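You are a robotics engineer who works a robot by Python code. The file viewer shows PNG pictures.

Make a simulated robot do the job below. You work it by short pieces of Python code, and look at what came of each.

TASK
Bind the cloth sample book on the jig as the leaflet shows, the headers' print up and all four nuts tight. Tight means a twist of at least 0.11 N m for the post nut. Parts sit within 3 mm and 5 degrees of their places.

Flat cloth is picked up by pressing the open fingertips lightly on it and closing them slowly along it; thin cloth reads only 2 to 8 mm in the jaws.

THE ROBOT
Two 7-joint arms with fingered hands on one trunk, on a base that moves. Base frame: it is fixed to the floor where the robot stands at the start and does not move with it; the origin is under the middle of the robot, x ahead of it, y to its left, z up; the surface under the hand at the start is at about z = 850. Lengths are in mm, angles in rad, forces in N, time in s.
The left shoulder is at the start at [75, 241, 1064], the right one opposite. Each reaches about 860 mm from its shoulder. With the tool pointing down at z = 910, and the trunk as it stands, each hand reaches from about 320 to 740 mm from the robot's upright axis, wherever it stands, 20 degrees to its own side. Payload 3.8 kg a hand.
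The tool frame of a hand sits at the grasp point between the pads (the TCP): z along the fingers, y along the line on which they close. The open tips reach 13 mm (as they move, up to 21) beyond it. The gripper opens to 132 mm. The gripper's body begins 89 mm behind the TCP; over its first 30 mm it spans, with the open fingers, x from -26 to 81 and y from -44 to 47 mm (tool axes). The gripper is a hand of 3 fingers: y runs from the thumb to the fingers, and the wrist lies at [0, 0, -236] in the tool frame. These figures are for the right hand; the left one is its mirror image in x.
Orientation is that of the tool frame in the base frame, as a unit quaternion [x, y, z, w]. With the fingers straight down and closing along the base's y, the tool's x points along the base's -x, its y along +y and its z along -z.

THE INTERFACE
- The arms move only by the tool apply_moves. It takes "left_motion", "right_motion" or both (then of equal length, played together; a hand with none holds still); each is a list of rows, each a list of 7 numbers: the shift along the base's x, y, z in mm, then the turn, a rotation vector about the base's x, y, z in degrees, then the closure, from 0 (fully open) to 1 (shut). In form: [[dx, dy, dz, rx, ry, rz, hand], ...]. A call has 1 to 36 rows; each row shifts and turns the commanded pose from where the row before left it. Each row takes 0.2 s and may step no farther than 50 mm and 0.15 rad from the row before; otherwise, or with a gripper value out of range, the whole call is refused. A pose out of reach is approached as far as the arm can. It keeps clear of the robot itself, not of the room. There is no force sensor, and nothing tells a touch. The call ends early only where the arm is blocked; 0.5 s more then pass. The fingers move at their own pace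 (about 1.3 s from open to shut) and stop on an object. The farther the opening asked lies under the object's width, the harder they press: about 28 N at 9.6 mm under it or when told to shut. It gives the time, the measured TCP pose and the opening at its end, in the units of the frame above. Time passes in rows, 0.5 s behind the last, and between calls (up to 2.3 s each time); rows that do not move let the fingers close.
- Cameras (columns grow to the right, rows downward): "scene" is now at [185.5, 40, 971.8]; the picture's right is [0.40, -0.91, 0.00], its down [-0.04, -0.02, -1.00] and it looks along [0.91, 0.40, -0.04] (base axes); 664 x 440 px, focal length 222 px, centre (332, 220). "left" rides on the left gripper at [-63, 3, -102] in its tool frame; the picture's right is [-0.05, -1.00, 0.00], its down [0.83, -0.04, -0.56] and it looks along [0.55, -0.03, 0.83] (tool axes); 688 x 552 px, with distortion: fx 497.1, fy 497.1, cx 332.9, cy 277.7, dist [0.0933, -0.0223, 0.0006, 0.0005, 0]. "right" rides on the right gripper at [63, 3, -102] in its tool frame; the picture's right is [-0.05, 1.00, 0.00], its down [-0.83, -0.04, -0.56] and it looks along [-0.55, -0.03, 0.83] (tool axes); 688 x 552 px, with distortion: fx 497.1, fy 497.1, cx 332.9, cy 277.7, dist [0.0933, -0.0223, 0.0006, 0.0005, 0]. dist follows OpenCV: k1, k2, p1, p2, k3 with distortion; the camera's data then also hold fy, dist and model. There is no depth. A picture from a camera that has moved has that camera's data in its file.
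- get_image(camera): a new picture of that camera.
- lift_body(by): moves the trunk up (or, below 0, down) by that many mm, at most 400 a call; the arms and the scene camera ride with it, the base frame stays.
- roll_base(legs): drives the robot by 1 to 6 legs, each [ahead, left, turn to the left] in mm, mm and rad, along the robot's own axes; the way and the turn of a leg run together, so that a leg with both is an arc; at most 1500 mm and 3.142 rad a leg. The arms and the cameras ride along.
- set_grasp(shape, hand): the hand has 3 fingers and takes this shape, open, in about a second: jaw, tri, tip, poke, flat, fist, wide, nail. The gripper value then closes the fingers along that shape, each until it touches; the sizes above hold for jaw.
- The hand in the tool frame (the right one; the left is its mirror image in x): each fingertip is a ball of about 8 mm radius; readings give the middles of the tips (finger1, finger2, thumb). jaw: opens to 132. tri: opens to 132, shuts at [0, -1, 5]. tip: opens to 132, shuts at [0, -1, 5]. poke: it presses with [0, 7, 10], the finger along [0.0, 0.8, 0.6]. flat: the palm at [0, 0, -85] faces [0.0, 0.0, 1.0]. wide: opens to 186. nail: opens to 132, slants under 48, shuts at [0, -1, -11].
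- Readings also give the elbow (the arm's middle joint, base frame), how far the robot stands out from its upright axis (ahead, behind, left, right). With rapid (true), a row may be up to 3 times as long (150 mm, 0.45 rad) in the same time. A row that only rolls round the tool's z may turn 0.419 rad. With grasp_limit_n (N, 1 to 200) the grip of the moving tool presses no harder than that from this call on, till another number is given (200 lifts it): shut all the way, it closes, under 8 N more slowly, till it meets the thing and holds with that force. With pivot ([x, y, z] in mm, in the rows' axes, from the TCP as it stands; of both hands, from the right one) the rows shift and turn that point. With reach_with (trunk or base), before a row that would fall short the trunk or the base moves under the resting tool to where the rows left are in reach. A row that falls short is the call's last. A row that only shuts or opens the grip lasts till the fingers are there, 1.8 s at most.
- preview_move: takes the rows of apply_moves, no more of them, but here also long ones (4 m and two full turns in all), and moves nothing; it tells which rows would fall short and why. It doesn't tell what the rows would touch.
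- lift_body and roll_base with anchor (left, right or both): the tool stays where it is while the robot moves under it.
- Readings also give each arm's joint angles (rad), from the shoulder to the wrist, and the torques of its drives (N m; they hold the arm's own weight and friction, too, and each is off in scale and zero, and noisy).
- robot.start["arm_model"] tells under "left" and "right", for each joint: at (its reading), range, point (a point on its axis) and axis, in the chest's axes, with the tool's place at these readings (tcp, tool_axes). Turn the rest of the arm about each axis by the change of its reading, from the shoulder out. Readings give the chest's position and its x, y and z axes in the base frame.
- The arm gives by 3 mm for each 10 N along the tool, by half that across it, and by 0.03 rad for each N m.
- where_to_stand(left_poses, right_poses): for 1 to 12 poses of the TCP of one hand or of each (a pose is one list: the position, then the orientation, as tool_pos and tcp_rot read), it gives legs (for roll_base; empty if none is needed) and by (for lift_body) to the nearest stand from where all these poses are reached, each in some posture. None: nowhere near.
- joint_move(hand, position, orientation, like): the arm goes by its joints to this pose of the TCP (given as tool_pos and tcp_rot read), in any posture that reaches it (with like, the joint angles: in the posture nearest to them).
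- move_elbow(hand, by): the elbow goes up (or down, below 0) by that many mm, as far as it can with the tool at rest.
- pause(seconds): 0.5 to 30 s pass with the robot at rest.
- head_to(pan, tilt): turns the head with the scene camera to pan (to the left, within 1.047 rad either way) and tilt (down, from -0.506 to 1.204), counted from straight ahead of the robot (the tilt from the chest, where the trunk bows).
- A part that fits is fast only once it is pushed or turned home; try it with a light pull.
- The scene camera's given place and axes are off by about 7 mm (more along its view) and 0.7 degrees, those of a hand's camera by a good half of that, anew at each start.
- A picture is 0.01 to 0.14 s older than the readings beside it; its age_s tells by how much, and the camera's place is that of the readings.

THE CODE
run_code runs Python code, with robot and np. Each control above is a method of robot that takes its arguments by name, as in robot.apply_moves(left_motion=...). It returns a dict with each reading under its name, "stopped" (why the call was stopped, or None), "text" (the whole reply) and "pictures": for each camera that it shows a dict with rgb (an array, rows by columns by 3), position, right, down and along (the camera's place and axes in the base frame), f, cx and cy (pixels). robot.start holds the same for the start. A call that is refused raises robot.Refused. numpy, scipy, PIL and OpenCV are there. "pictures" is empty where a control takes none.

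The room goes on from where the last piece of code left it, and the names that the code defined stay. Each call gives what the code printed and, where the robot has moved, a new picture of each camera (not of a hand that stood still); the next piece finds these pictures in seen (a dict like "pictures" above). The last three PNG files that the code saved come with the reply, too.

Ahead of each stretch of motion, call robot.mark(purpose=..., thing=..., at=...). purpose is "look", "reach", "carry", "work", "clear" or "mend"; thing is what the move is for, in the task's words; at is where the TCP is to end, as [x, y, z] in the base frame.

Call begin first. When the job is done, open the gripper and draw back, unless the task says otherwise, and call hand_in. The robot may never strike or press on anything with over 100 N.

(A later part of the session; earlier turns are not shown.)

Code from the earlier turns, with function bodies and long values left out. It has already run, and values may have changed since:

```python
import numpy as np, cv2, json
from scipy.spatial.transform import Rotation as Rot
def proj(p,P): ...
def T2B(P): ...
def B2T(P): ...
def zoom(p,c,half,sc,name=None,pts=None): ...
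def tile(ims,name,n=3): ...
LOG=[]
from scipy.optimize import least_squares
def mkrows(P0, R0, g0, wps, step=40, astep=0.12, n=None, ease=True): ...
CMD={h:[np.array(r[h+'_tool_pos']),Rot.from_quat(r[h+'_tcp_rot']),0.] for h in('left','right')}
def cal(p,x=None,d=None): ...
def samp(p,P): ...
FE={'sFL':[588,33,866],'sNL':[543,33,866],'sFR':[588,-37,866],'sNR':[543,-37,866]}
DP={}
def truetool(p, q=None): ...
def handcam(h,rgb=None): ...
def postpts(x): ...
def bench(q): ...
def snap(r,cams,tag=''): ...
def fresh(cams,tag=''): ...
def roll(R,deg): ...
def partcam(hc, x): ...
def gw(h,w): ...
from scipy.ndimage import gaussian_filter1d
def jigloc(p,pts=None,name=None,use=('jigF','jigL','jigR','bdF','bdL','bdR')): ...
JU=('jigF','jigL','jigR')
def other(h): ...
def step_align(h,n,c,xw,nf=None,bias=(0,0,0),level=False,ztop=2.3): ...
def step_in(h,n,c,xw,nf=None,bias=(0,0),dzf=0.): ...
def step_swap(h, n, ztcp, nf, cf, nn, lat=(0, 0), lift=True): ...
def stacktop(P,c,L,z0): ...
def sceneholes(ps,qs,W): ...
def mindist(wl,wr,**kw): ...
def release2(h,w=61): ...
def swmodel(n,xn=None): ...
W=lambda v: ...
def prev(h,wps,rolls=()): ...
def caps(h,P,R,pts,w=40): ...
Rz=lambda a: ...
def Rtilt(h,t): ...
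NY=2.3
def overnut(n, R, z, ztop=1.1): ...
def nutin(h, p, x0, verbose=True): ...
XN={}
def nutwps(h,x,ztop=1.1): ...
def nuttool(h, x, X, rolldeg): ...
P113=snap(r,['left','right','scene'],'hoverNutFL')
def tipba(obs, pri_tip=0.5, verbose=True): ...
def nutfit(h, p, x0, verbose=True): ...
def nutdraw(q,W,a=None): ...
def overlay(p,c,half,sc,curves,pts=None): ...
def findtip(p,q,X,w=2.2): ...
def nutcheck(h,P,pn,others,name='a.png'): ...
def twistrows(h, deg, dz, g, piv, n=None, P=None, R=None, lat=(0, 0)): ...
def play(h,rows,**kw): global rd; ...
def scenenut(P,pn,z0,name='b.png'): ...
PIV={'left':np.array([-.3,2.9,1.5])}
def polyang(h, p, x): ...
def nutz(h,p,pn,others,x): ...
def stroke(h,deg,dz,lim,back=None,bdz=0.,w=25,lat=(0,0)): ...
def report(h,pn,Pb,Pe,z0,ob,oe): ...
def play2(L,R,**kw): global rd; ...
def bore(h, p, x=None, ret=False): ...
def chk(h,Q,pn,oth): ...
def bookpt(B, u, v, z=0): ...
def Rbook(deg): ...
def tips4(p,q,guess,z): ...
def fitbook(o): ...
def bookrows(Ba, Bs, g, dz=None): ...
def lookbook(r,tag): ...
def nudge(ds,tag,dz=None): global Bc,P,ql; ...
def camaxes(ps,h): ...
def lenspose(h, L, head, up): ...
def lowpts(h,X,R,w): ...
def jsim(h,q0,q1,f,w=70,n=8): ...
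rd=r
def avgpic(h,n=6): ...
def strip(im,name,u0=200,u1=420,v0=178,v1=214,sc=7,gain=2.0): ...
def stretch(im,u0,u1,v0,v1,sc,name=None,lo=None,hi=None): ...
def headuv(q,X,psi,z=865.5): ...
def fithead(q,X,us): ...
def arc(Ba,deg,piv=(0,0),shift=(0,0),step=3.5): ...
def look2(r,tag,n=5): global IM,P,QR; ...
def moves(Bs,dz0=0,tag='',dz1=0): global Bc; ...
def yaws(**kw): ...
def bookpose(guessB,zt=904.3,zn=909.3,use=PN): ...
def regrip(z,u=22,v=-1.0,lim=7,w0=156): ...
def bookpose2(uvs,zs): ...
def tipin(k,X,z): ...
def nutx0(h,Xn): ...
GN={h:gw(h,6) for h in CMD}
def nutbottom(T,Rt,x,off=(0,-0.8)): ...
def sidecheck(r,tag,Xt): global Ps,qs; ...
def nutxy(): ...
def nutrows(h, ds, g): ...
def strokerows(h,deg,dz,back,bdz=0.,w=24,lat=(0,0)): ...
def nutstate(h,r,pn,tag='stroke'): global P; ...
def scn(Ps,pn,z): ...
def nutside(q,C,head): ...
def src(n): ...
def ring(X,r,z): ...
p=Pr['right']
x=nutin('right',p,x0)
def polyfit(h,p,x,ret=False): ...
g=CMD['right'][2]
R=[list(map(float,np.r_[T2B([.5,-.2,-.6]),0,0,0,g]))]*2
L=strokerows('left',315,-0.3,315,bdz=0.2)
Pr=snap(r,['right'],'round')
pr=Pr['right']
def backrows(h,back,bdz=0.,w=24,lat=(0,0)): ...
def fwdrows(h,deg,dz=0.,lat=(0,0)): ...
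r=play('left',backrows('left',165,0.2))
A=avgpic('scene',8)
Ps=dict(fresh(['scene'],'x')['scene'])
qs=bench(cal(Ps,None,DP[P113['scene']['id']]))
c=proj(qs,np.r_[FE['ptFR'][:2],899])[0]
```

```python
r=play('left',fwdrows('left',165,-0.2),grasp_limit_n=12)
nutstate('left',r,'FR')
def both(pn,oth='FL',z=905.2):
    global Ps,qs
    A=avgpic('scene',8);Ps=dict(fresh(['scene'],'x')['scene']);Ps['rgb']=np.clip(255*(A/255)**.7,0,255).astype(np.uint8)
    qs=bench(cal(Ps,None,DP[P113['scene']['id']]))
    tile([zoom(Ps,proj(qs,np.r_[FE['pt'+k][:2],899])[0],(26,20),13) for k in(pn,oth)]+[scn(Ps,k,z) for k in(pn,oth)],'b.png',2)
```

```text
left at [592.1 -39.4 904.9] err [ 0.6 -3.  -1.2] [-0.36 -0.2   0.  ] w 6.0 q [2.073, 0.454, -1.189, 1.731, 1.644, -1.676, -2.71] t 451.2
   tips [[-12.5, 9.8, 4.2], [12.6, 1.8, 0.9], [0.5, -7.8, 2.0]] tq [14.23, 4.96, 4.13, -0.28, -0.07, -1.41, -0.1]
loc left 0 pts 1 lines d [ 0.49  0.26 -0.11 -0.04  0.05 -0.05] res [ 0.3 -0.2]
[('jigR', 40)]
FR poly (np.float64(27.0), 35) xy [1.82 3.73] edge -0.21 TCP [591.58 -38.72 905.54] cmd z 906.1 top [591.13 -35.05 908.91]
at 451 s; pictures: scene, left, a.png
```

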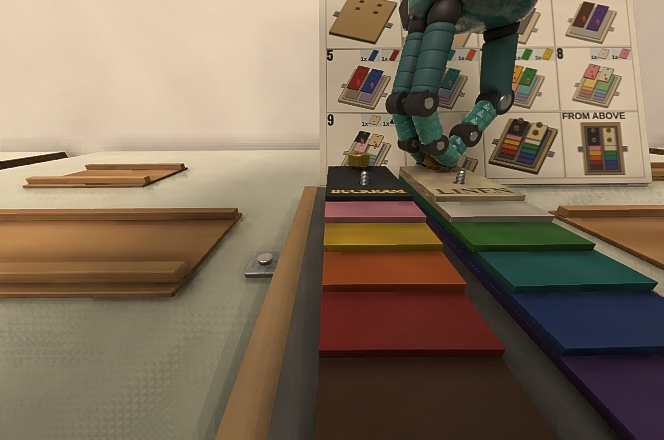

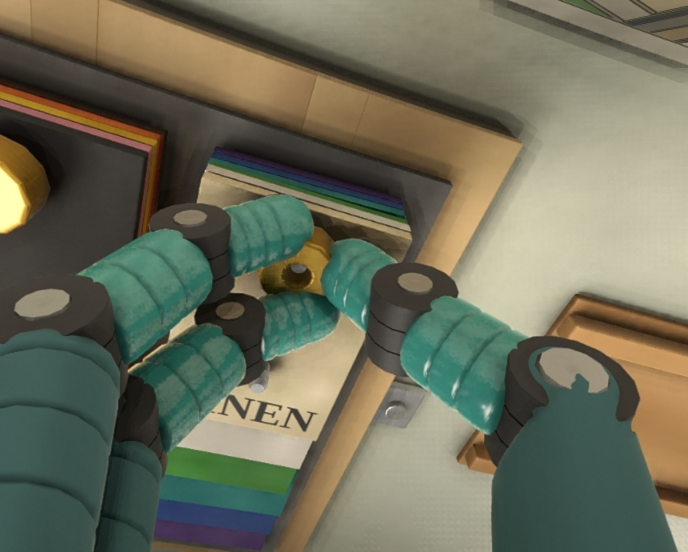

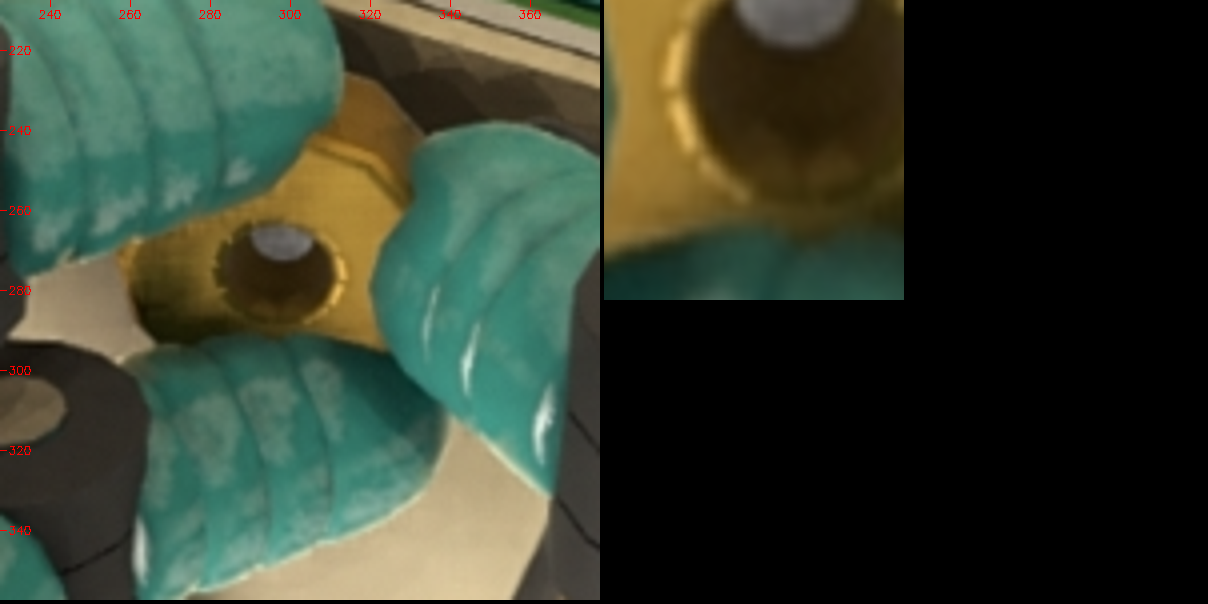

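```python
Rl=CMD['left'][1]
rows=[list(map(float,np.r_[Rl.apply([.3,.4,.1]),0,0,0,gw('left',w)])) for w in(10,13,16)]
r=play('left',rows)
P=snap(r,['left'],'ease');zoom(P['left'],(305,272),80,4,'a.png');both('FR')
```

```text
left at [589.8 -34.2 904.6] err [-0.5  1.2 -1.2] [-0.12 -0.11 -0.14] w 18.7 q [2.089, 0.466, -1.201, 1.744, 1.662, -1.665, -2.707] t 452.8
   tips [[-11.7, 13.6, 3.9], [12.6, 16.5, 4.4], [0.4, -14.7, 2.7]] tq [14.4, 3.23, 4.43, -0.22, 0.05, -0.38, 0.08]
at 453 s; pictures: scene, left, a.png, b.png
```

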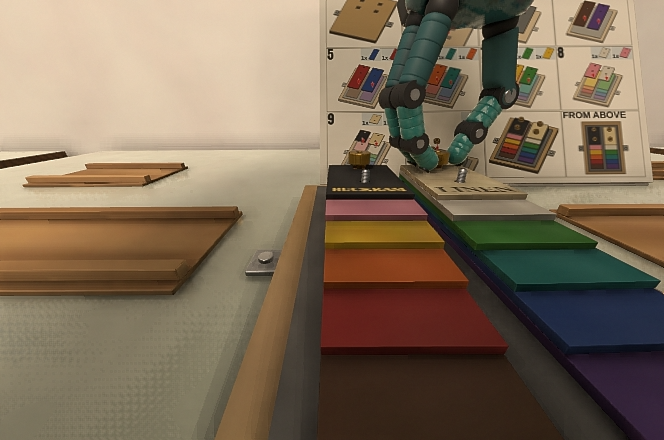

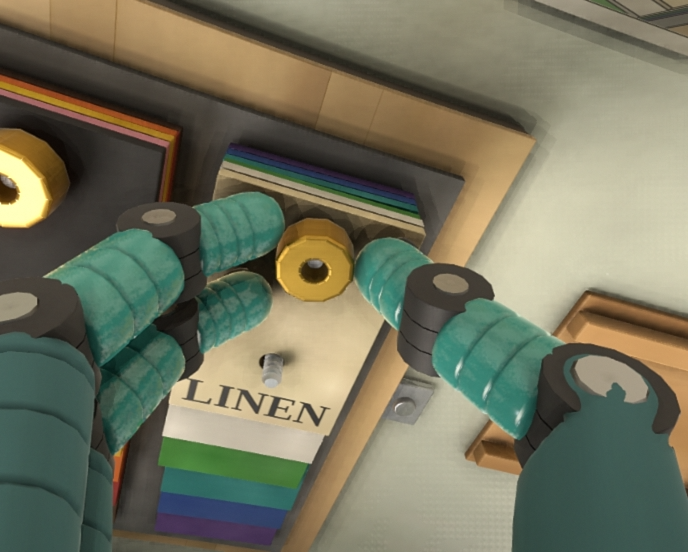

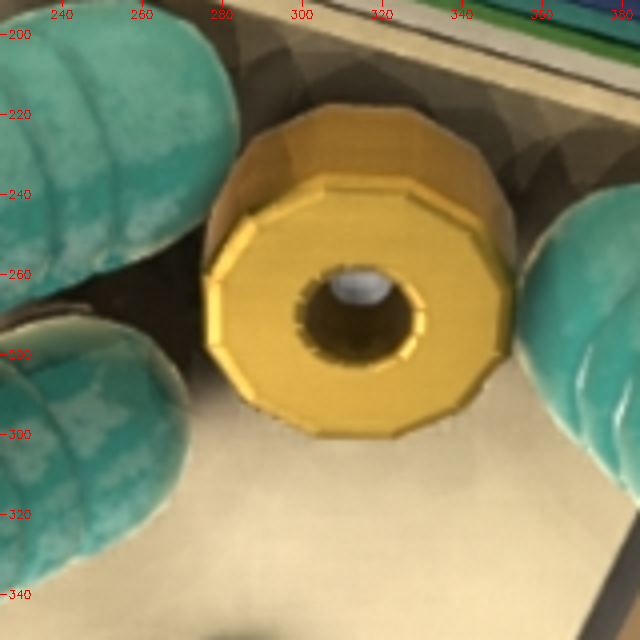

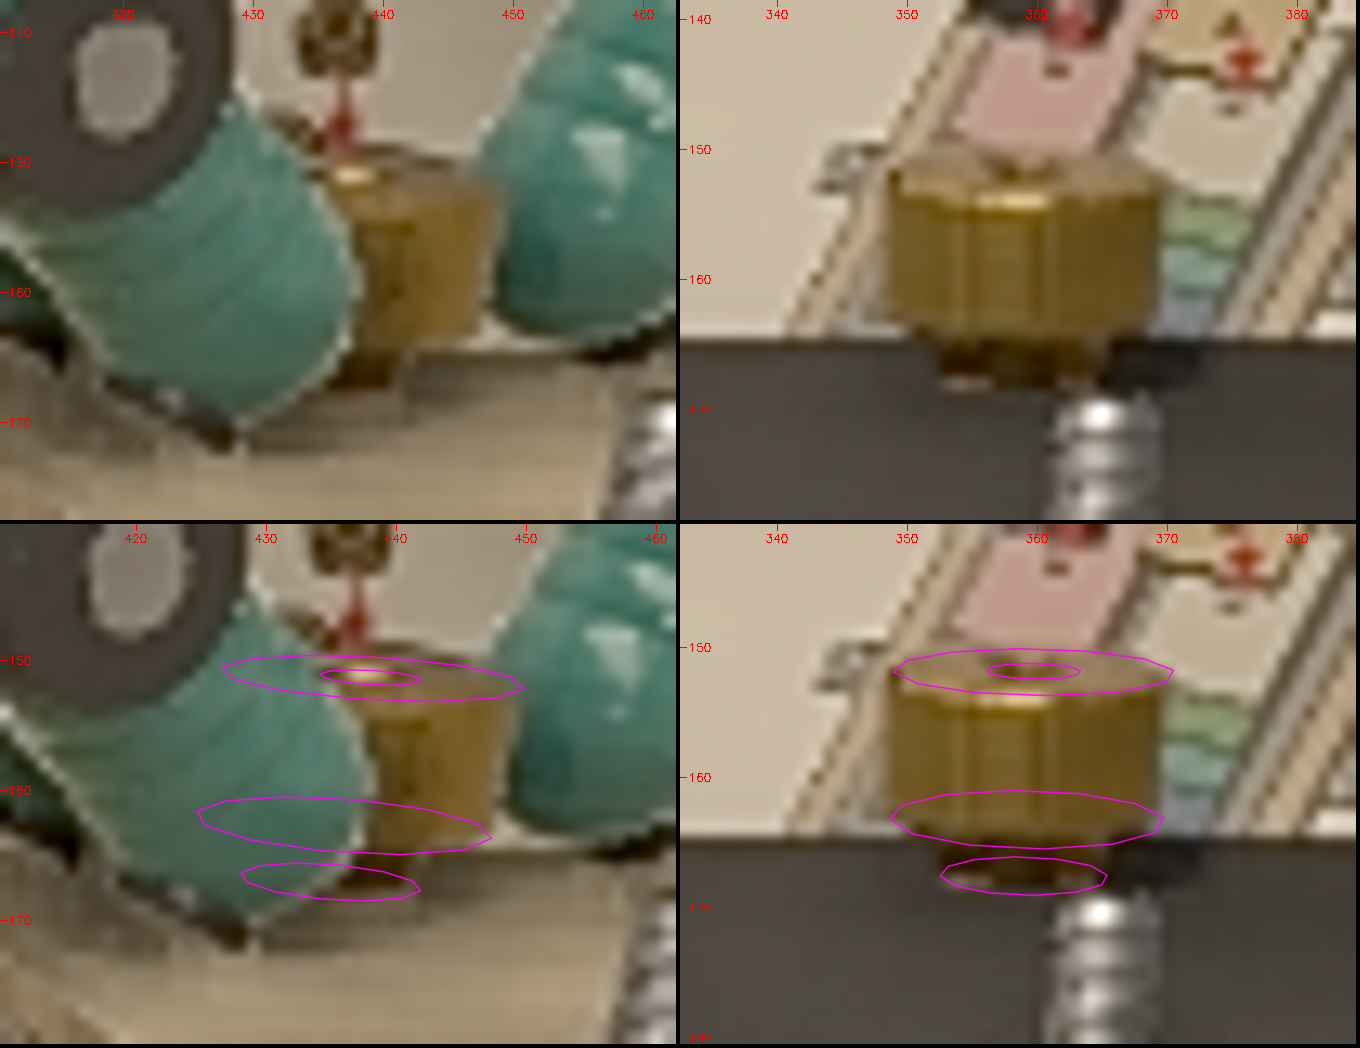

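```python
def wpoly(h,p,x0=None):
    x=np.array(XN[h] if x0 is None else x0,float);x=nutin(h,p,x,False);x=nutfit(h,p,x,False)
    a=polyang(h,p,x);Rt=Rot.from_quat(p['rd'][h+'_tcp_rot']);pc=postpts(np.r_[x[:3],XN[h][3:]]);d=pc(np.array([np.cos(np.radians(a[0])),np.sin(np.radians(a[0])),0]))-pc(np.zeros(3))
    dw=B2T(Rt.apply(d));o,im=bore(h,p,x)
    return dict(wang=round(float(np.degrees(np.arctan2(dw[1],dw[0]))%30),1),n=a[1],fit=a[2],xy=x[:2].round(2),edge=float(o[0]),q7=p['rd'][h+'_joint angles'][6]),im
pl=dict(P['left']);pl['rgb']=np.clip(avgpic('left',5),0,255).astype(np.uint8)
ims=[]
for v in [v for v in LOG[515:] if v.get('cam')=='left' and v.get('tag') in('stroke','back')]+[pl]:
    o,im=wpoly('left',v);print(v['rd']['clock'],v['tag'],o);ims.append(im)
tile(ims,'a.png',5)
for k in (308,310,312,322,325,327,329,330): print(k,wpoly('left',LOG[k])[0])
```

```text
408.5 stroke {'wang': 8.5, 'n': 145, 'fit': array([9.13, 0.05, 0.24]), 'xy': array([-0.47,  3.08]), 'edge': -2.28, 'q7': -2.707}
415.2 stroke {'wang': 2.2, 'n': 173, 'fit': array([ 9.44, -0.06,  0.16]), 'xy': array([0.99, 2.9 ]), 'edge': -2.37, 'q7': -2.71}
423.0 stroke {'wang': 16.7, 'n': 177, 'fit': array([ 9.4 , -0.14,  0.29]), 'xy': array([0.18, 3.67]), 'edge': -2.22, 'q7': -2.712}
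430.3 stroke {'wang': 7.8, 'n': 96, 'fit': array([9.07, 0.31, 0.2 ]), 'xy': array([-0.16,  4.51]), 'edge': -1.83, 'q7': -2.705}
437.7 stroke {'wang': 29.1, 'n': 118, 'fit': array([8.88, 0.43, 0.06]), 'xy': array([0.23, 3.93]), 'edge': -1.38, 'q7': -2.707}
446.0 stroke {'wang': 26.9, 'n': 98, 'fit': array([9.02, 0.35, 0.08]), 'xy': array([-0.49,  2.86]), 'edge': -0.9, 'q7': -2.707}
448.9 back {'wang': 27.5, 'n': 90, 'fit': array([ 9.06,  0.08, -0.03]), 'xy': array([-1.5,  3.8]), 'edge': -0.96, 'q7': 0.159}
451.2 stroke {'wang': 7.0, 'n': 42, 'fit': array([8.99, 0.39, 0.57]), 'xy': array([0.24, 5.77]), 'edge': -1.65, 'q7': -2.71}
452.8 ease {'wang': 17.6, 'n': 114, 'fit': array([9.1 , 0.17, 0.2 ]), 'xy': array([-2.  ,  1.27]), 'edge': -0.96, 'q7': -2.707}
308 {'wang': 4.9, 'n': 168, 'fit': array([ 8.93, -0.06, -0.09]), 'xy': array([-0.14,  4.06]), 'edge': -1.86, 'q7': -2.684}
310 {'wang': 9.3, 'n': 124, 'fit': array([ 9.13, -0.04,  0.06]), 'xy': array([0.06, 2.64]), 'edge': -1.92, 'q7': 2.7}
312 {'wang': 4.7, 'n': 151, 'fit': array([ 9.33, -0.08,  0.37]), 'xy': array([-0.31,  3.33]), 'edge': -1.32, 'q7': -2.005}
322 {'wang': 26.3, 'n': 145, 'fit': array([9.17, 0.16, 0.29]), 'xy': array([-0.5 ,  3.32]), 'edge': -1.26, 'q7': -2.608}
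325 {'wang': 28.3, 'n': 110, 'fit': array([ 9.45, -0.25, -0.03]), 'xy': array([-0.94,  2.83]), 'edge': -1.26, 'q7': 1.302}
327 {'wang': 5.4, 'n': 61, 'fit': array([ 9.29, -0.34, -0.15]), 'xy': array([-0.86,  2.84]), 'edge': -1.11, 'q7': -0.552}
329 {'wang': 5.9, 'n': 52, 'fit': array([ 9.49, -0.28, -0.24]), 'xy': array([0.82, 3.93]), 'edge': -1.29, 'q7': -2.363}
330 {'wang': 6.9, 'n': 108, 'fit': array([ 9.44, -0.29, -0.03]), 'xy': array([-0.56,  2.71]), 'edge': -0.9, 'q7': -0.284}
at 453 s; pictures: a.png
```

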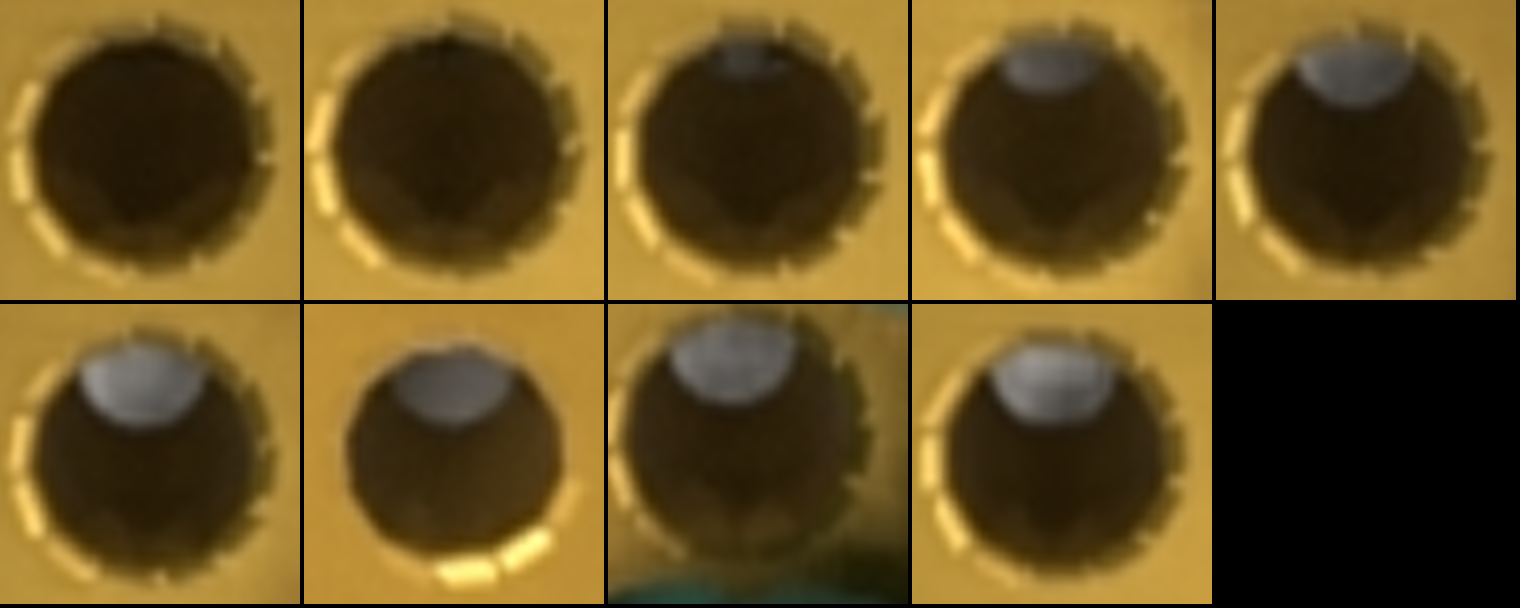

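```python
for i in range(4):
    g_=robot.get_image(camera='left');print([k for k in g_ if k not in('pictures','text')][:8],g_.get('left_joint torques'),g_.get('clock'),g_['text'][:200].replace('\n',' | '))
print(robot.preview_move(left_motion=[[0,0,0,0,0,0,CMD['left'][2]]]).keys())
T=[(v['rd']['clock'],v['rd']['left_joint torques'][6],v['rd']['left_joint angles'][6]) for v in LOG if 'rd' in v and 'left_joint torques' in v['rd']]
T=np.array(sorted(set(T)));print(len(T),T[:,1].mean(),T[:,1].std());print(T[-40:])
```

```text
['stopped', 'taken'] None None taken
['stopped', 'taken'] None None taken
['stopped', 'taken'] None None taken
['stopped', 'taken'] None None taken
dict_keys(['stopped', 'text', 'every row is in reach', 'left fingertips at the last pose, as now bent (base frame)', 'pictures'])
185 0.0035675675675675683 0.05153038491762844
[[332.9     0.03   -0.12 ]
 [337.4    -0.03   -0.122]
 [338.1     0.01   -0.122]
 [340.7     0.04   -0.269]
 [343.1    -0.04   -0.677]
 [345.7     0.25   -0.243]
 [346.7     0.02   -0.239]
 [349.9    -0.18   -0.684]
 [352.2     0.02   -0.684]
 [354.7     0.11   -0.227]
 [356.3     0.06   -0.159]
 [357.7     0.02   -0.157]
 [362.6     0.     -0.229]
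 [365.     -0.2    -0.675]
 [366.2    -0.04   -0.677]
 [372.3    -0.08   -0.532]
 [375.8     0.03   -0.129]
 [376.8    -0.01   -0.124]
 [380.8    -0.01   -0.93 ]
 [387.3     0.02   -0.953]
 [388.6     0.05   -1.375]
 [389.9    -0.03   -1.354]
 [391.5    -0.02   -1.358]
 [396.     -0.04    2.693]
 [397.2    -0.04    2.693]
 [397.9     0.06    2.7  ]
 [400.      0.02    1.004]
 [401.3    -0.02    0.391]
 [403.4     0.05    0.586]
 [404.6     0.04    0.644]
 [406.1    -0.04    0.667]
 [408.5    -0.05   -2.707]
 [415.2    -0.08   -2.71 ]
 [423.     -0.03   -2.712]
 [430.3    -0.04   -2.705]
 [437.7    -0.03   -2.707]
 [446.      0.04   -2.707]
 [448.9     0.08    0.159]
 [451.2    -0.1    -2.71 ]
 [452.8     0.08   -2.707]]
at 453 s; pictures: scene
```

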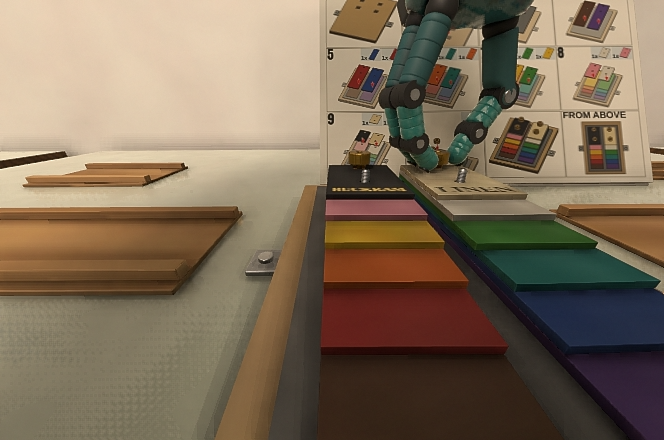

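```python
robot.mark(purpose="work",thing="nut on far right post (nip tight and measure the twist)",at=[float(v) for v in CMD['left'][0]])
lat=B2T(-CMD['left'][1].apply([.9,1.2,0]))[:2]
r=play('left',backrows('left',75,0.5,22,lat)+fwdrows('left',45,0),grasp_limit_n=16)
def tq(h,r,n=3):
    global rd
    T=[r[h+'_joint torques'][4:]]
    for i in range(n): rd=robot.pause(seconds=.5);T.append(rd[h+'_joint torques'][4:])
    T=np.array(T);print('tq7',T[:,2],'mean',T.mean(0).round(3),'w',rd[h+'_grip_width'],rd[h+'_fingertips']);return T
P=snap(r,['left'],'nip');T=tq('left',r)
print(wpoly('left',P['left'])[0]);P2=fresh(['left'],'nip2');print(wpoly('left',P2['left'])[0]);tile([zoom(p['left'],(305,272),80,4) for p in(P,P2)],'a.png',2)
```

```text
left at [592.8 -35.6 904.9] err [ 1.  -2.4 -1.4] [-0.18 -0.27 -0.03] w 9.2 q [2.101, 0.471, -1.213, 1.74, 1.669, -1.653, -2.185] t 456.7
   tips [[-12.0, 7.8, 3.3], [13.0, 5.7, 3.0], [-0.2, -10.0, 1.7]] tq [14.46, 5.39, 4.68, 0.33, 0.43, -1.54, -0.08]
tq7 [-0.08 -0.02 -0.01  0.  ] mean [ 0.29  -1.24  -0.028] w 6.4 [[-12.0, 9.8, 4.7], [12.3, 7.5, 4.2], [1.0, -11.4, 3.5]]
{'wang': 24.5, 'n': 41, 'fit': array([ 9.17, -0.18, -0.54]), 'xy': array([0.01, 2.41]), 'edge': -1.29, 'q7': -2.185}
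{'wang': 1.2, 'n': 74, 'fit': array([ 9.21, -0.04, -0.21]), 'xy': array([-0.73,  2.41]), 'edge': -1.05, 'q7': -2.19}
at 459 s; pictures: scene, left, a.png
```

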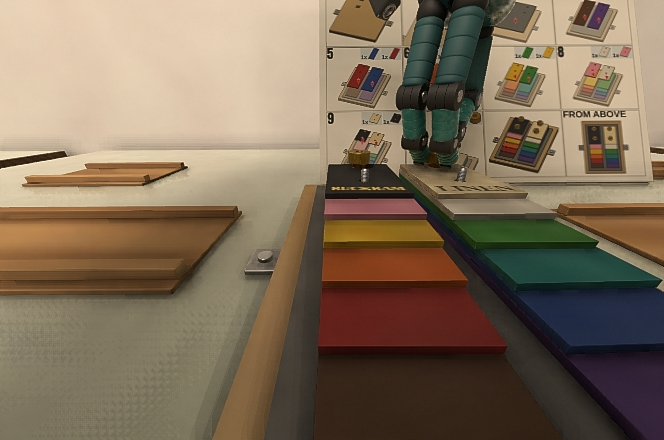

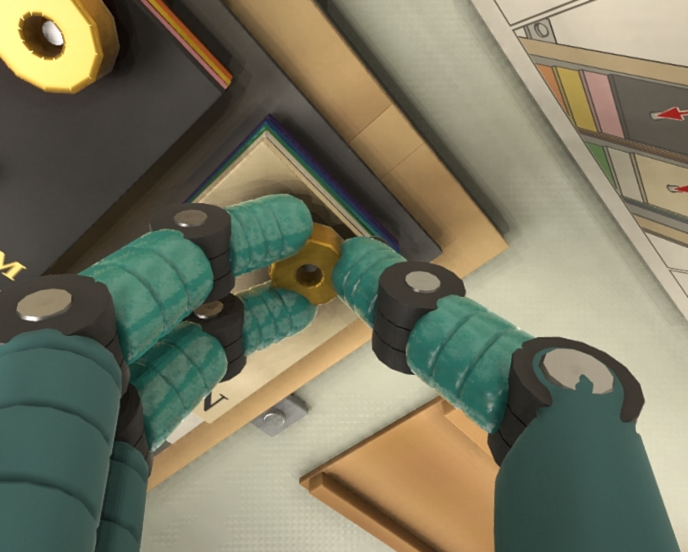

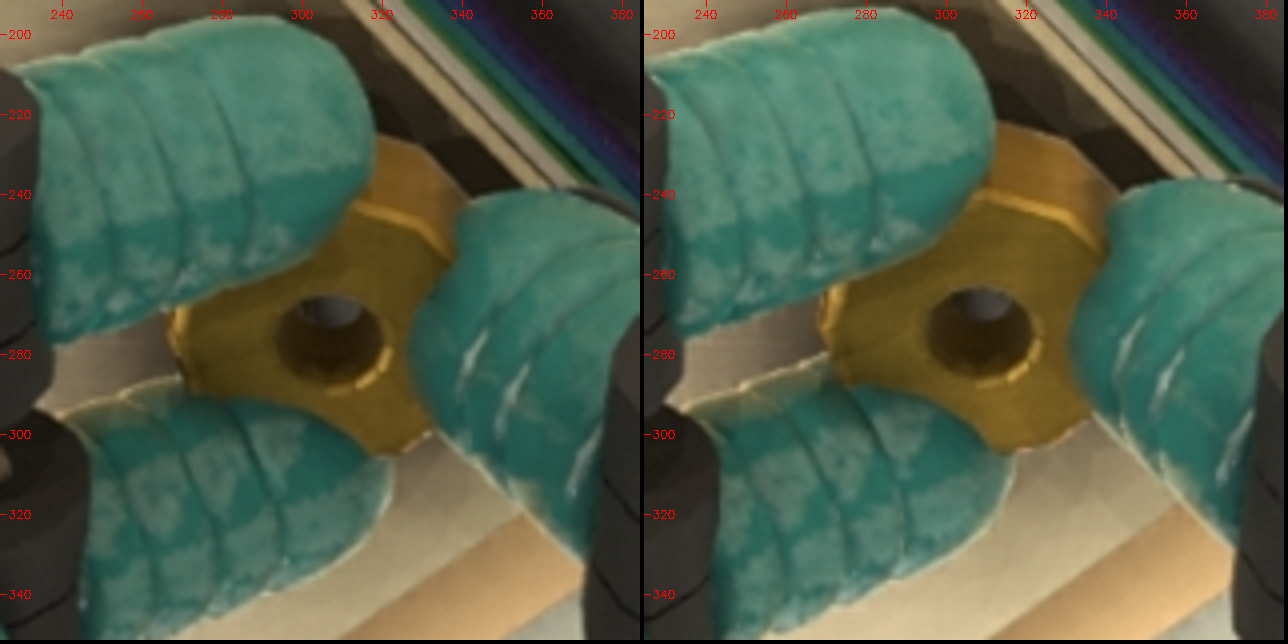

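```python
h='left';Pc=B2T(CMD[h][0]);Rc=CMD[h][1];piv=B2T(CMD[h][0]+Rc.apply(PIV[h]));print('pivot',piv)
Rn=roll(Rc,-45);Pn=np.r_[piv[:2]+FE['ptFL'][:2]-FE['ptFR'][:2],0]-B2T(Rn.apply(PIV[h]));Pn[2]=923.5
rows=[[0,0,0,0,0,0,gw(h,w)] for w in(11,17,23)]
mv,_,_=mkrows(CMD[h][0],Rc,gw(h,23),[(Pc+[0,0,12],None,None,9),(np.r_[.7*Pc[:2]+.3*Pn[:2],925],roll(Rc,-14),None,20),(Pn,Rn,None,25)])
print(len(mv),robot.preview_move(left_motion=rows+mv)['text'][:200])
robot.mark(purpose="reach",thing="nut on far left post (check that it is tight)",at=[float(v) for v in T2B(Pn)])
r=play(h,rows+mv)
P=snap(r,[h],'overFL');x=nutin(h,P[h],np.r_[-.3,2.9,18,np.pi,0,0]);q=jigloc(P[h],None,None,JU);T,Rt=truetool(P[h],q);print('TCP',B2T(T).round(2),'nut',B2T(T+Rt.apply(x[:3])).round(2));both('FR')
```

```text
pivot [589.94873748 -30.96610523 904.8       ]
9 every row is in reach
left fingertips at the last pose, as now bent (base frame): [[515.0, 277.0, 918.0], [526.0, 255.0, 918.0], [539.0, 274.0, 919.0]]
left at [594.2  39.4 923.2] err [ 1.6  0.6 -0.3] [ 0.13 -0.19  0.24] w 24.8 q [2.086, 0.7, -1.199, 1.941, 1.738, -1.653, -1.415] t 462.0
   tips [[-12.0, 19.7, 4.9], [12.2, 19.8, 4.7], [-0.2, -20.3, 3.9]] tq [15.05, 3.03, 4.67, -0.96, -0.01, -0.17, -0.05]
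left nut in tool [ 2.41  1.93 18.  ] r 3.21 e 0.07
loc left 0 pts 2 lines d [-0.78  0.    0.07 -0.01 -0.03 -0.02] res [ 0.  -0.1 -0.   0. ]
[('jigF', 52), ('jigR', 7)]
TCP [592.51  38.32 923.68] nut [590.67  35.93 905.67]
at 462 s; pictures: scene, left, b.png
```

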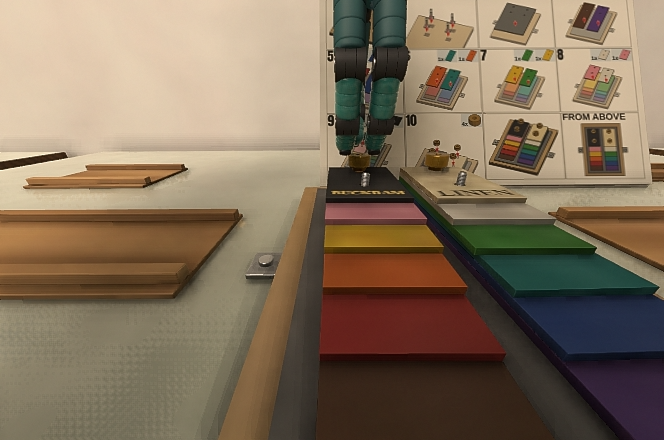

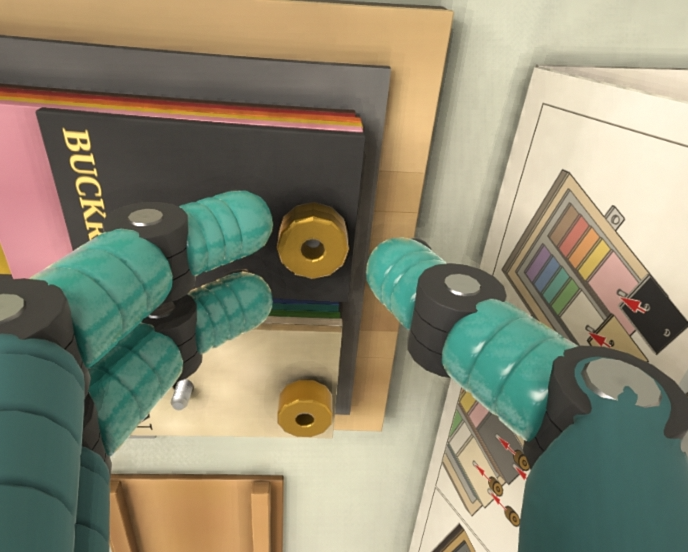

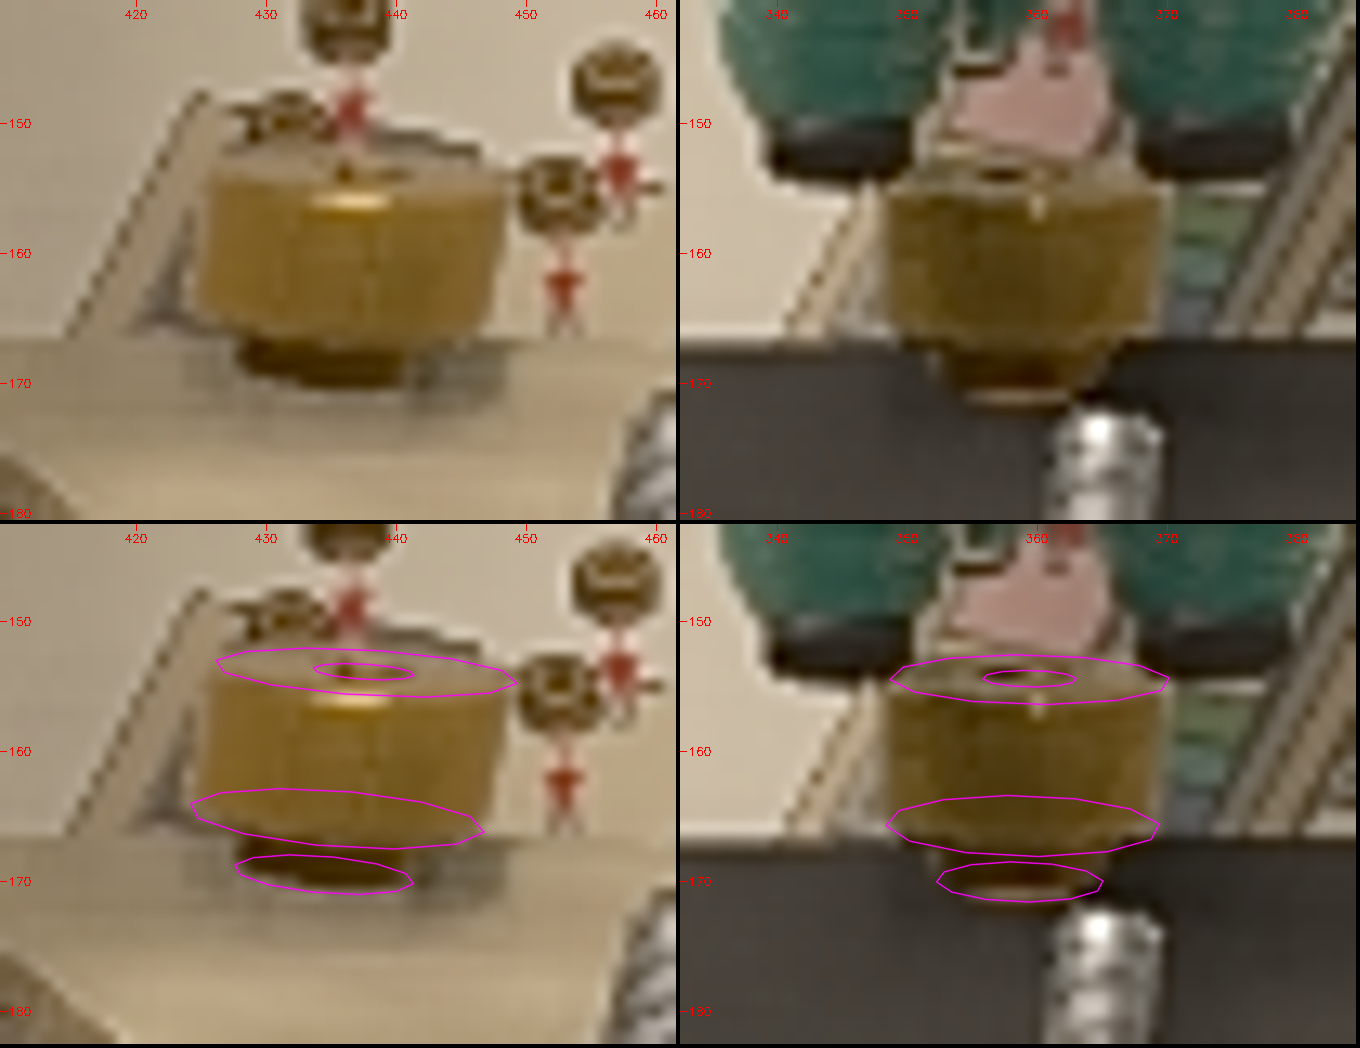

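```python
XN['left']=np.r_[0.1,2.85,0,np.pi,0,0]
print(wpoly('left',P['left'],x)[0])
def niprows(h,deg,P,R,dz=0.):
    n=int(np.ceil(deg/23.6+.5));w=np.ones(n);w[0]=.5;t=np.r_[0,np.cumsum(w)]/w.sum();piv=PIV[h];C=P+R.apply(piv)
    Rs=[Rot.from_rotvec([0,0,-np.radians(deg)*a])*R for a in t];Ps=[C+[0,0,dz*a]-Q.apply(piv) for Q,a in zip(Rs,t)]
    return [[0,0,0,0,0,0,GN[h]]]+[list(map(float,np.r_[Ps[i+1]-Ps[i],0,0,-deg*(t[i+1]-t[i]),GN[h]])) for i in range(n)]
Pg=B2T(CMD[h][0]+CMD[h][1].apply([2.6,-1.0,0]));Pg[2]=906.2
mv,Pp,Rp=mkrows(*CMD[h],[(np.r_[Pg[:2],917],None,None,7),(Pg,None,None,6)])
robot.mark(purpose="work",thing="nut on far left post (nip tight and measure the twist)",at=[float(v) for v in T2B(Pg)])
r=play(h,mv+niprows(h,75,Pp[-1],Rp[-1]),grasp_limit_n=16)
P=snap(r,['left'],'nip');print(wpoly('left',P['left'])[0]);zoom(P['left'],(305,272),80,4,'a.png')
```

```text
{'wang': 17.4, 'n': 148, 'fit': array([ 9.84, -0.37, -0.02]), 'xy': array([2.47, 1.89]), 'edge': -0.66, 'q7': -1.415}
left at [591.4  32.1 906.1] err [ 0.2 -1.5 -0.1] [-0.25 -0.33  0.22] w 7.2 q [2.021, 0.663, -1.169, 1.946, 1.676, -1.676, -2.705] t 465.4
   tips [[-12.3, 11.8, 4.7], [12.0, 8.0, 4.0], [0.2, -10.7, 3.6]] tq [14.92, 4.38, 4.72, -0.88, -0.24, -0.66, -0.08]
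{'wang': 10.2, 'n': 89, 'fit': array([ 8.93, -0.09, -0.4 ]), 'xy': array([-1.82,  3.72]), 'edge': -0.72, 'q7': -2.705}
at 465 s; pictures: scene, left, a.png
```

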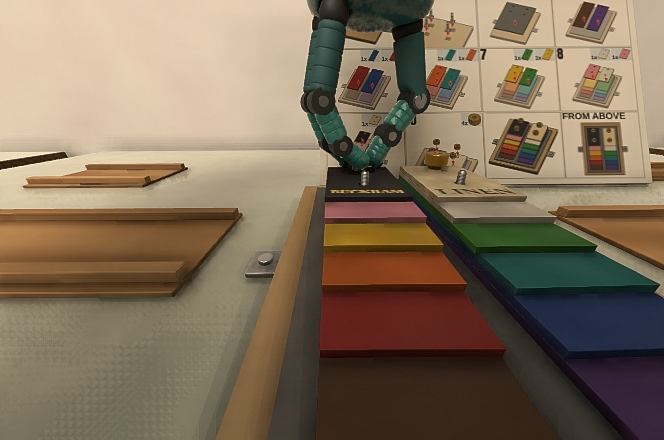

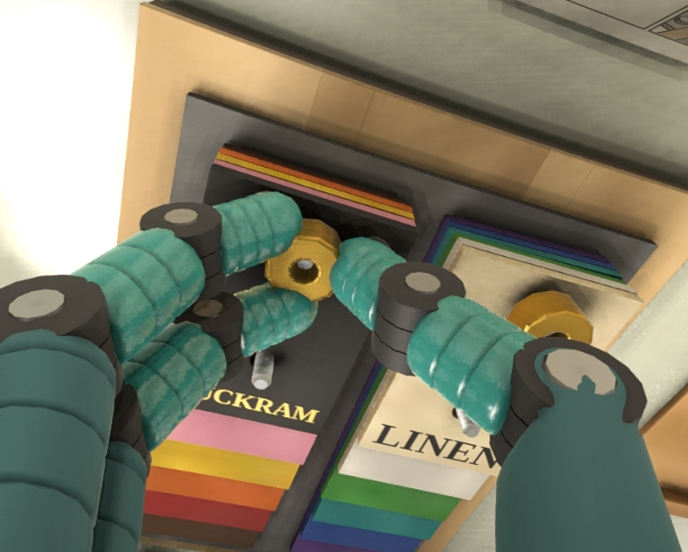

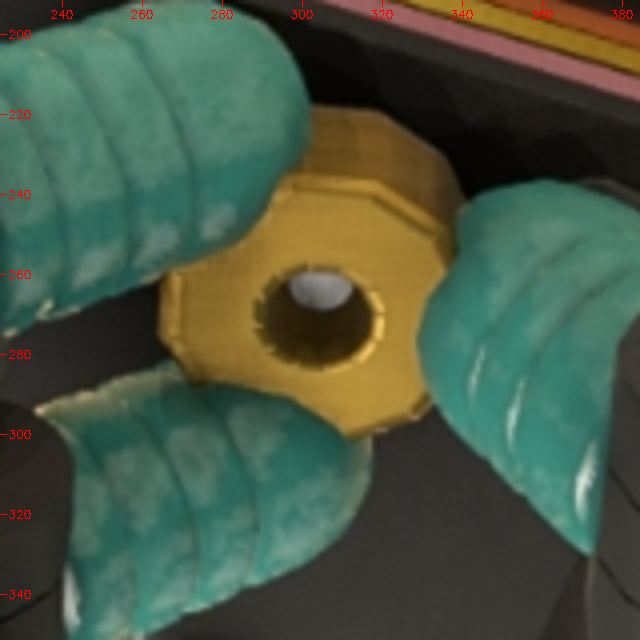

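```python
P2=fresh(['left'],'nip2');print(wpoly('left',P2['left'])[0]);print(P['left'].get('age_s'),r['pictures'].keys() if r['pictures'] else None)
pp=[P['left'],P2['left']]
if 'left' in seen:
    s_=dict(P['left']);s_['rgb']=seen['left']['rgb'];print('seen',wpoly('left',s_)[0],seen['left'].get('age_s'));pp.append(s_)
tile([zoom(p,(305,272),55,5) for p in pp],'a.png',3);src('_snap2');print(r['text'][-600:])
```

```text
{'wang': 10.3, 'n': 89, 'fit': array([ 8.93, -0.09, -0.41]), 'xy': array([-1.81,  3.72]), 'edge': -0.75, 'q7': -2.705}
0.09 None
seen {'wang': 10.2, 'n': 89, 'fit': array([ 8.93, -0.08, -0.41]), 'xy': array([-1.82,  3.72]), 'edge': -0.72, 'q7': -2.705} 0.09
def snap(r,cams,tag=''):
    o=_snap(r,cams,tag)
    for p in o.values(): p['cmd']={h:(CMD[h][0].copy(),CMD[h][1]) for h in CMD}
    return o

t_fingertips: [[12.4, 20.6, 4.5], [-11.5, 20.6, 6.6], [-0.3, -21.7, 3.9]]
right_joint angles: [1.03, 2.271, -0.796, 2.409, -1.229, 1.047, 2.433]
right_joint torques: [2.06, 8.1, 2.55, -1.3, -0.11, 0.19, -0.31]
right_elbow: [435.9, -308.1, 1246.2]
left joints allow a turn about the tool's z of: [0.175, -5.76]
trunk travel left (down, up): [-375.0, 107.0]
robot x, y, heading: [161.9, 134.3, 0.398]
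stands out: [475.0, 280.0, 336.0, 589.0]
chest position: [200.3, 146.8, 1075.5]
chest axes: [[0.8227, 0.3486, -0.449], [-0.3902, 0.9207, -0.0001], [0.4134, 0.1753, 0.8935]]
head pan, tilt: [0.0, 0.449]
at 465 s; pictures: a.png
```

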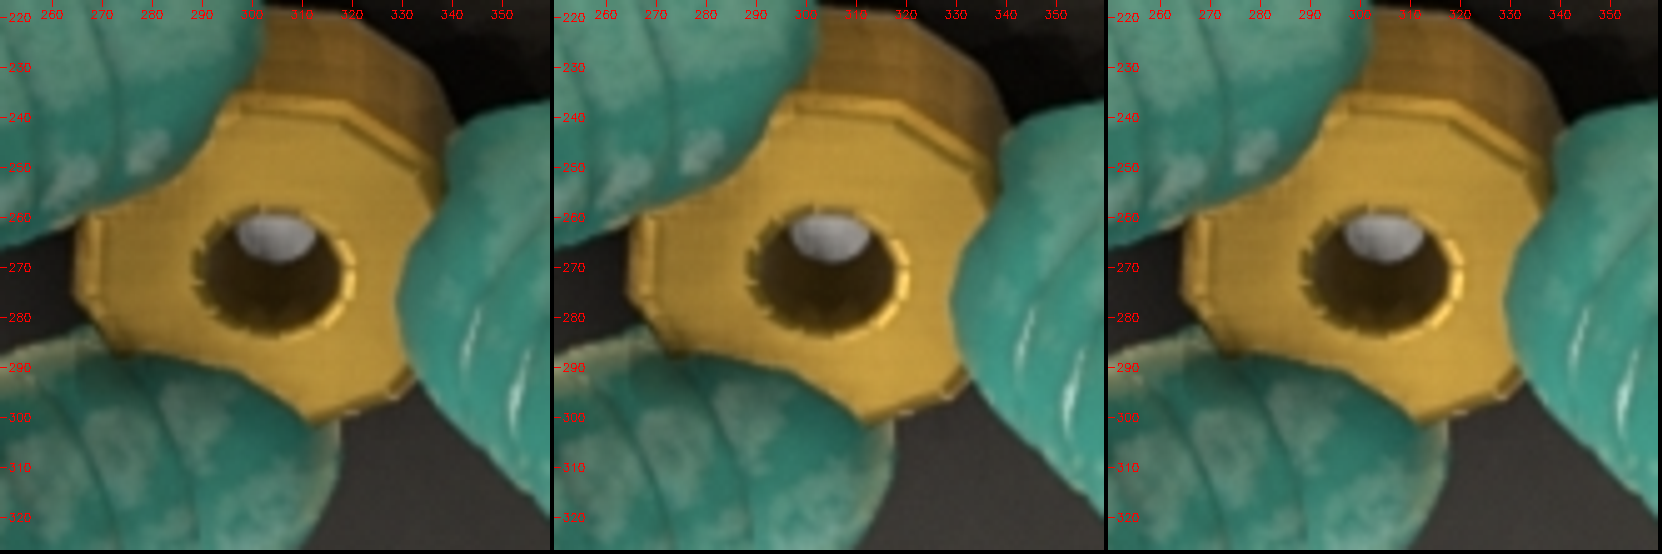

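```python
PIV2={'left':np.array([6.,-.5,1.5]),'right':np.array([-6.,-.5,1.5])}
def morph(h,P,R,C1,piv0,piv1,deg,g,dzf=None,n=None):
    # turn by deg (cw +) while the tool point over the nut's axis changes from piv0 to piv1 and ends at C1 (base frame)
    C0=P+R.apply(piv0);n=n or max(3,int(np.ceil(abs(deg)/23.6+1)));w=np.ones(n);w[0]=w[-1]=.5;t=np.r_[0,np.cumsum(w)]/w.sum()
    Rs=[Rot.from_rotvec([0,0,-np.radians(deg)*a])*R for a in t];Ps=[C0+(C1-C0)*a+[0,0,dzf(a) if dzf else 0]-Q.apply(piv0+(piv1-piv0)*a) for Q,a in zip(Rs,t)]
    return [list(map(float,np.r_[Ps[i+1]-Ps[i],0,0,-deg*(t[i+1]-t[i]),g])) for i in range(n)],Ps[-1],Rs[-1]
def niprows(h,deg,P,R,piv,g=None,dz=0.):
    g=GN[h] if g is None else g;n=int(np.ceil(deg/23.6+.5));w=np.ones(n);w[0]=.5;t=np.r_[0,np.cumsum(w)]/w.sum();C=P+R.apply(piv)
    Rs=[Rot.from_rotvec([0,0,-np.radians(deg)*a])*R for a in t];Ps=[C+[0,0,dz*a]-Q.apply(piv) for Q,a in zip(Rs,t)]
    return [list(map(float,np.r_[Ps[i+1]-Ps[i],0,0,-deg*(t[i+1]-t[i]),g])) for i in range(n)]
h='left';CFL=CMD[h][0]+CMD[h][1].apply(PIV[h])+T2B([1.5,.15,0]);print(B2T(CFL))
rows=[[0,0,0,0,0,0,gw(h,w)] for w in(13,23)]
mv,Pp,Rp=morph(h,CMD[h][0],CMD[h][1],CFL,PIV[h],PIV2[h],-105,gw(h,23))
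robot.mark(purpose="work",thing="nut on far left post (nip tight and measure the twist)",at=[float(v) for v in Pp])
r=play(h,rows+mv+[[0,0,0,0,0,0,GN[h]]],grasp_limit_n=14)
P=snap(r,['left'],'pinch');print(wpoly('left',P['left'],np.r_[6,-.5,0,np.pi,0,0])[0]);zoom(P['left'],(315,285),80,4,'a.png')
```

```text
[592.22583298  36.5992277  904.7       ]
refused: row 4 steps farther than a row can; nothing moved
left at [589.4  41.6 905.3] err [ 0.6  0.  -0.9] [ 0.33 -0.14  0.1 ] w 14.2 q [2.094, 0.716, -1.244, 1.97, 1.733, -1.609, -0.885] t 469.1
   tips [[-11.5, 8.9, 3.2], [11.7, 16.1, 5.4], [0.2, -14.4, 2.5]] tq [14.58, 2.84, 4.99, -0.83, 0.04, -0.04, -0.01]
{'wang': 15.8, 'n': 103, 'fit': array([9.18, 0.11, 0.07]), 'xy': array([5.8 , 1.41]), 'edge': -1.08, 'q7': -0.885}
at 470 s; pictures: scene, left, a.png
```

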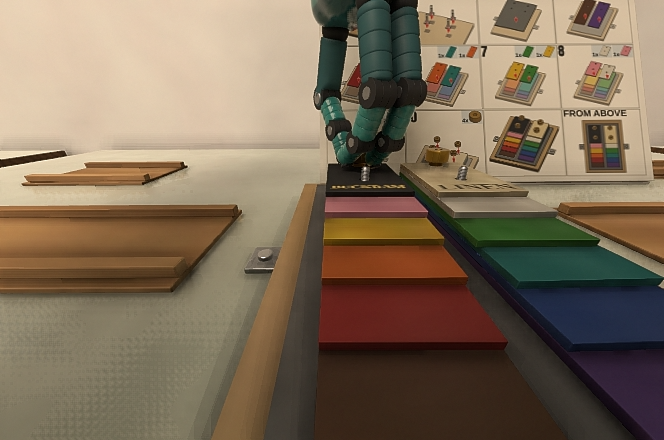

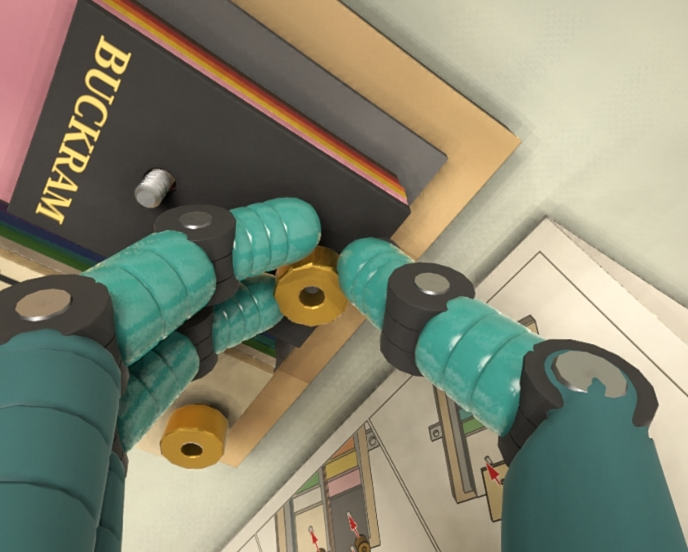

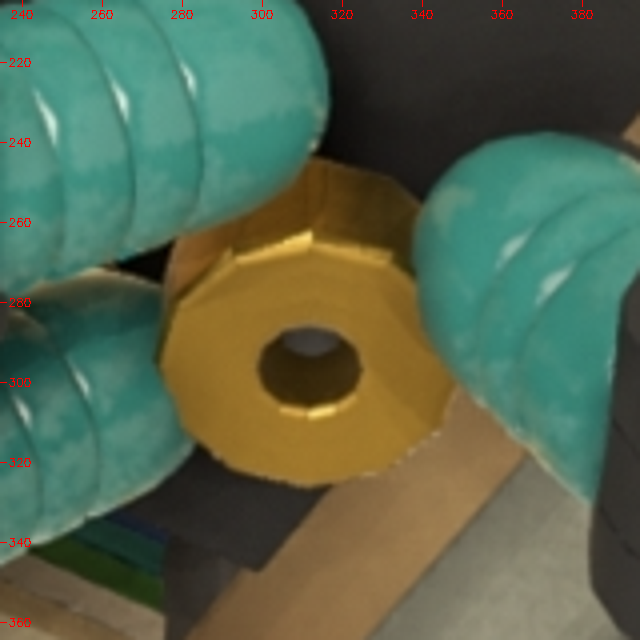

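```python
r=play(h,niprows(h,45,CMD[h][0],CMD[h][1],np.array([5.9,.6,1.5])),grasp_limit_n=14)
P=snap(r,['left'],'nip');print(wpoly('left',P['left'],np.r_[6,.5,0,np.pi,0,0])[0]);zoom(P['left'],(315,285),80,4,'a.png')
```

```text
left at [594.9  40.5 905.9] err [ 1.6 -1.2 -0.3] [ 0.2  -0.16  0.01] w 10.3 q [2.058, 0.703, -1.21, 1.955, 1.709, -1.642, -1.682] t 470.8
   tips [[-12.2, 2.6, 0.4], [11.7, 16.1, 5.4], [-0.6, -11.4, 3.7]] tq [14.2, 3.33, 4.97, 0.44, 0.31, -0.23, -0.07]
{'wang': 9.5, 'n': 155, 'fit': array([ 9.51, -0.24,  0.08]), 'xy': array([5.66, 1.7 ]), 'edge': -0.99, 'q7': -1.682}
at 471 s; pictures: scene, left, a.png
```

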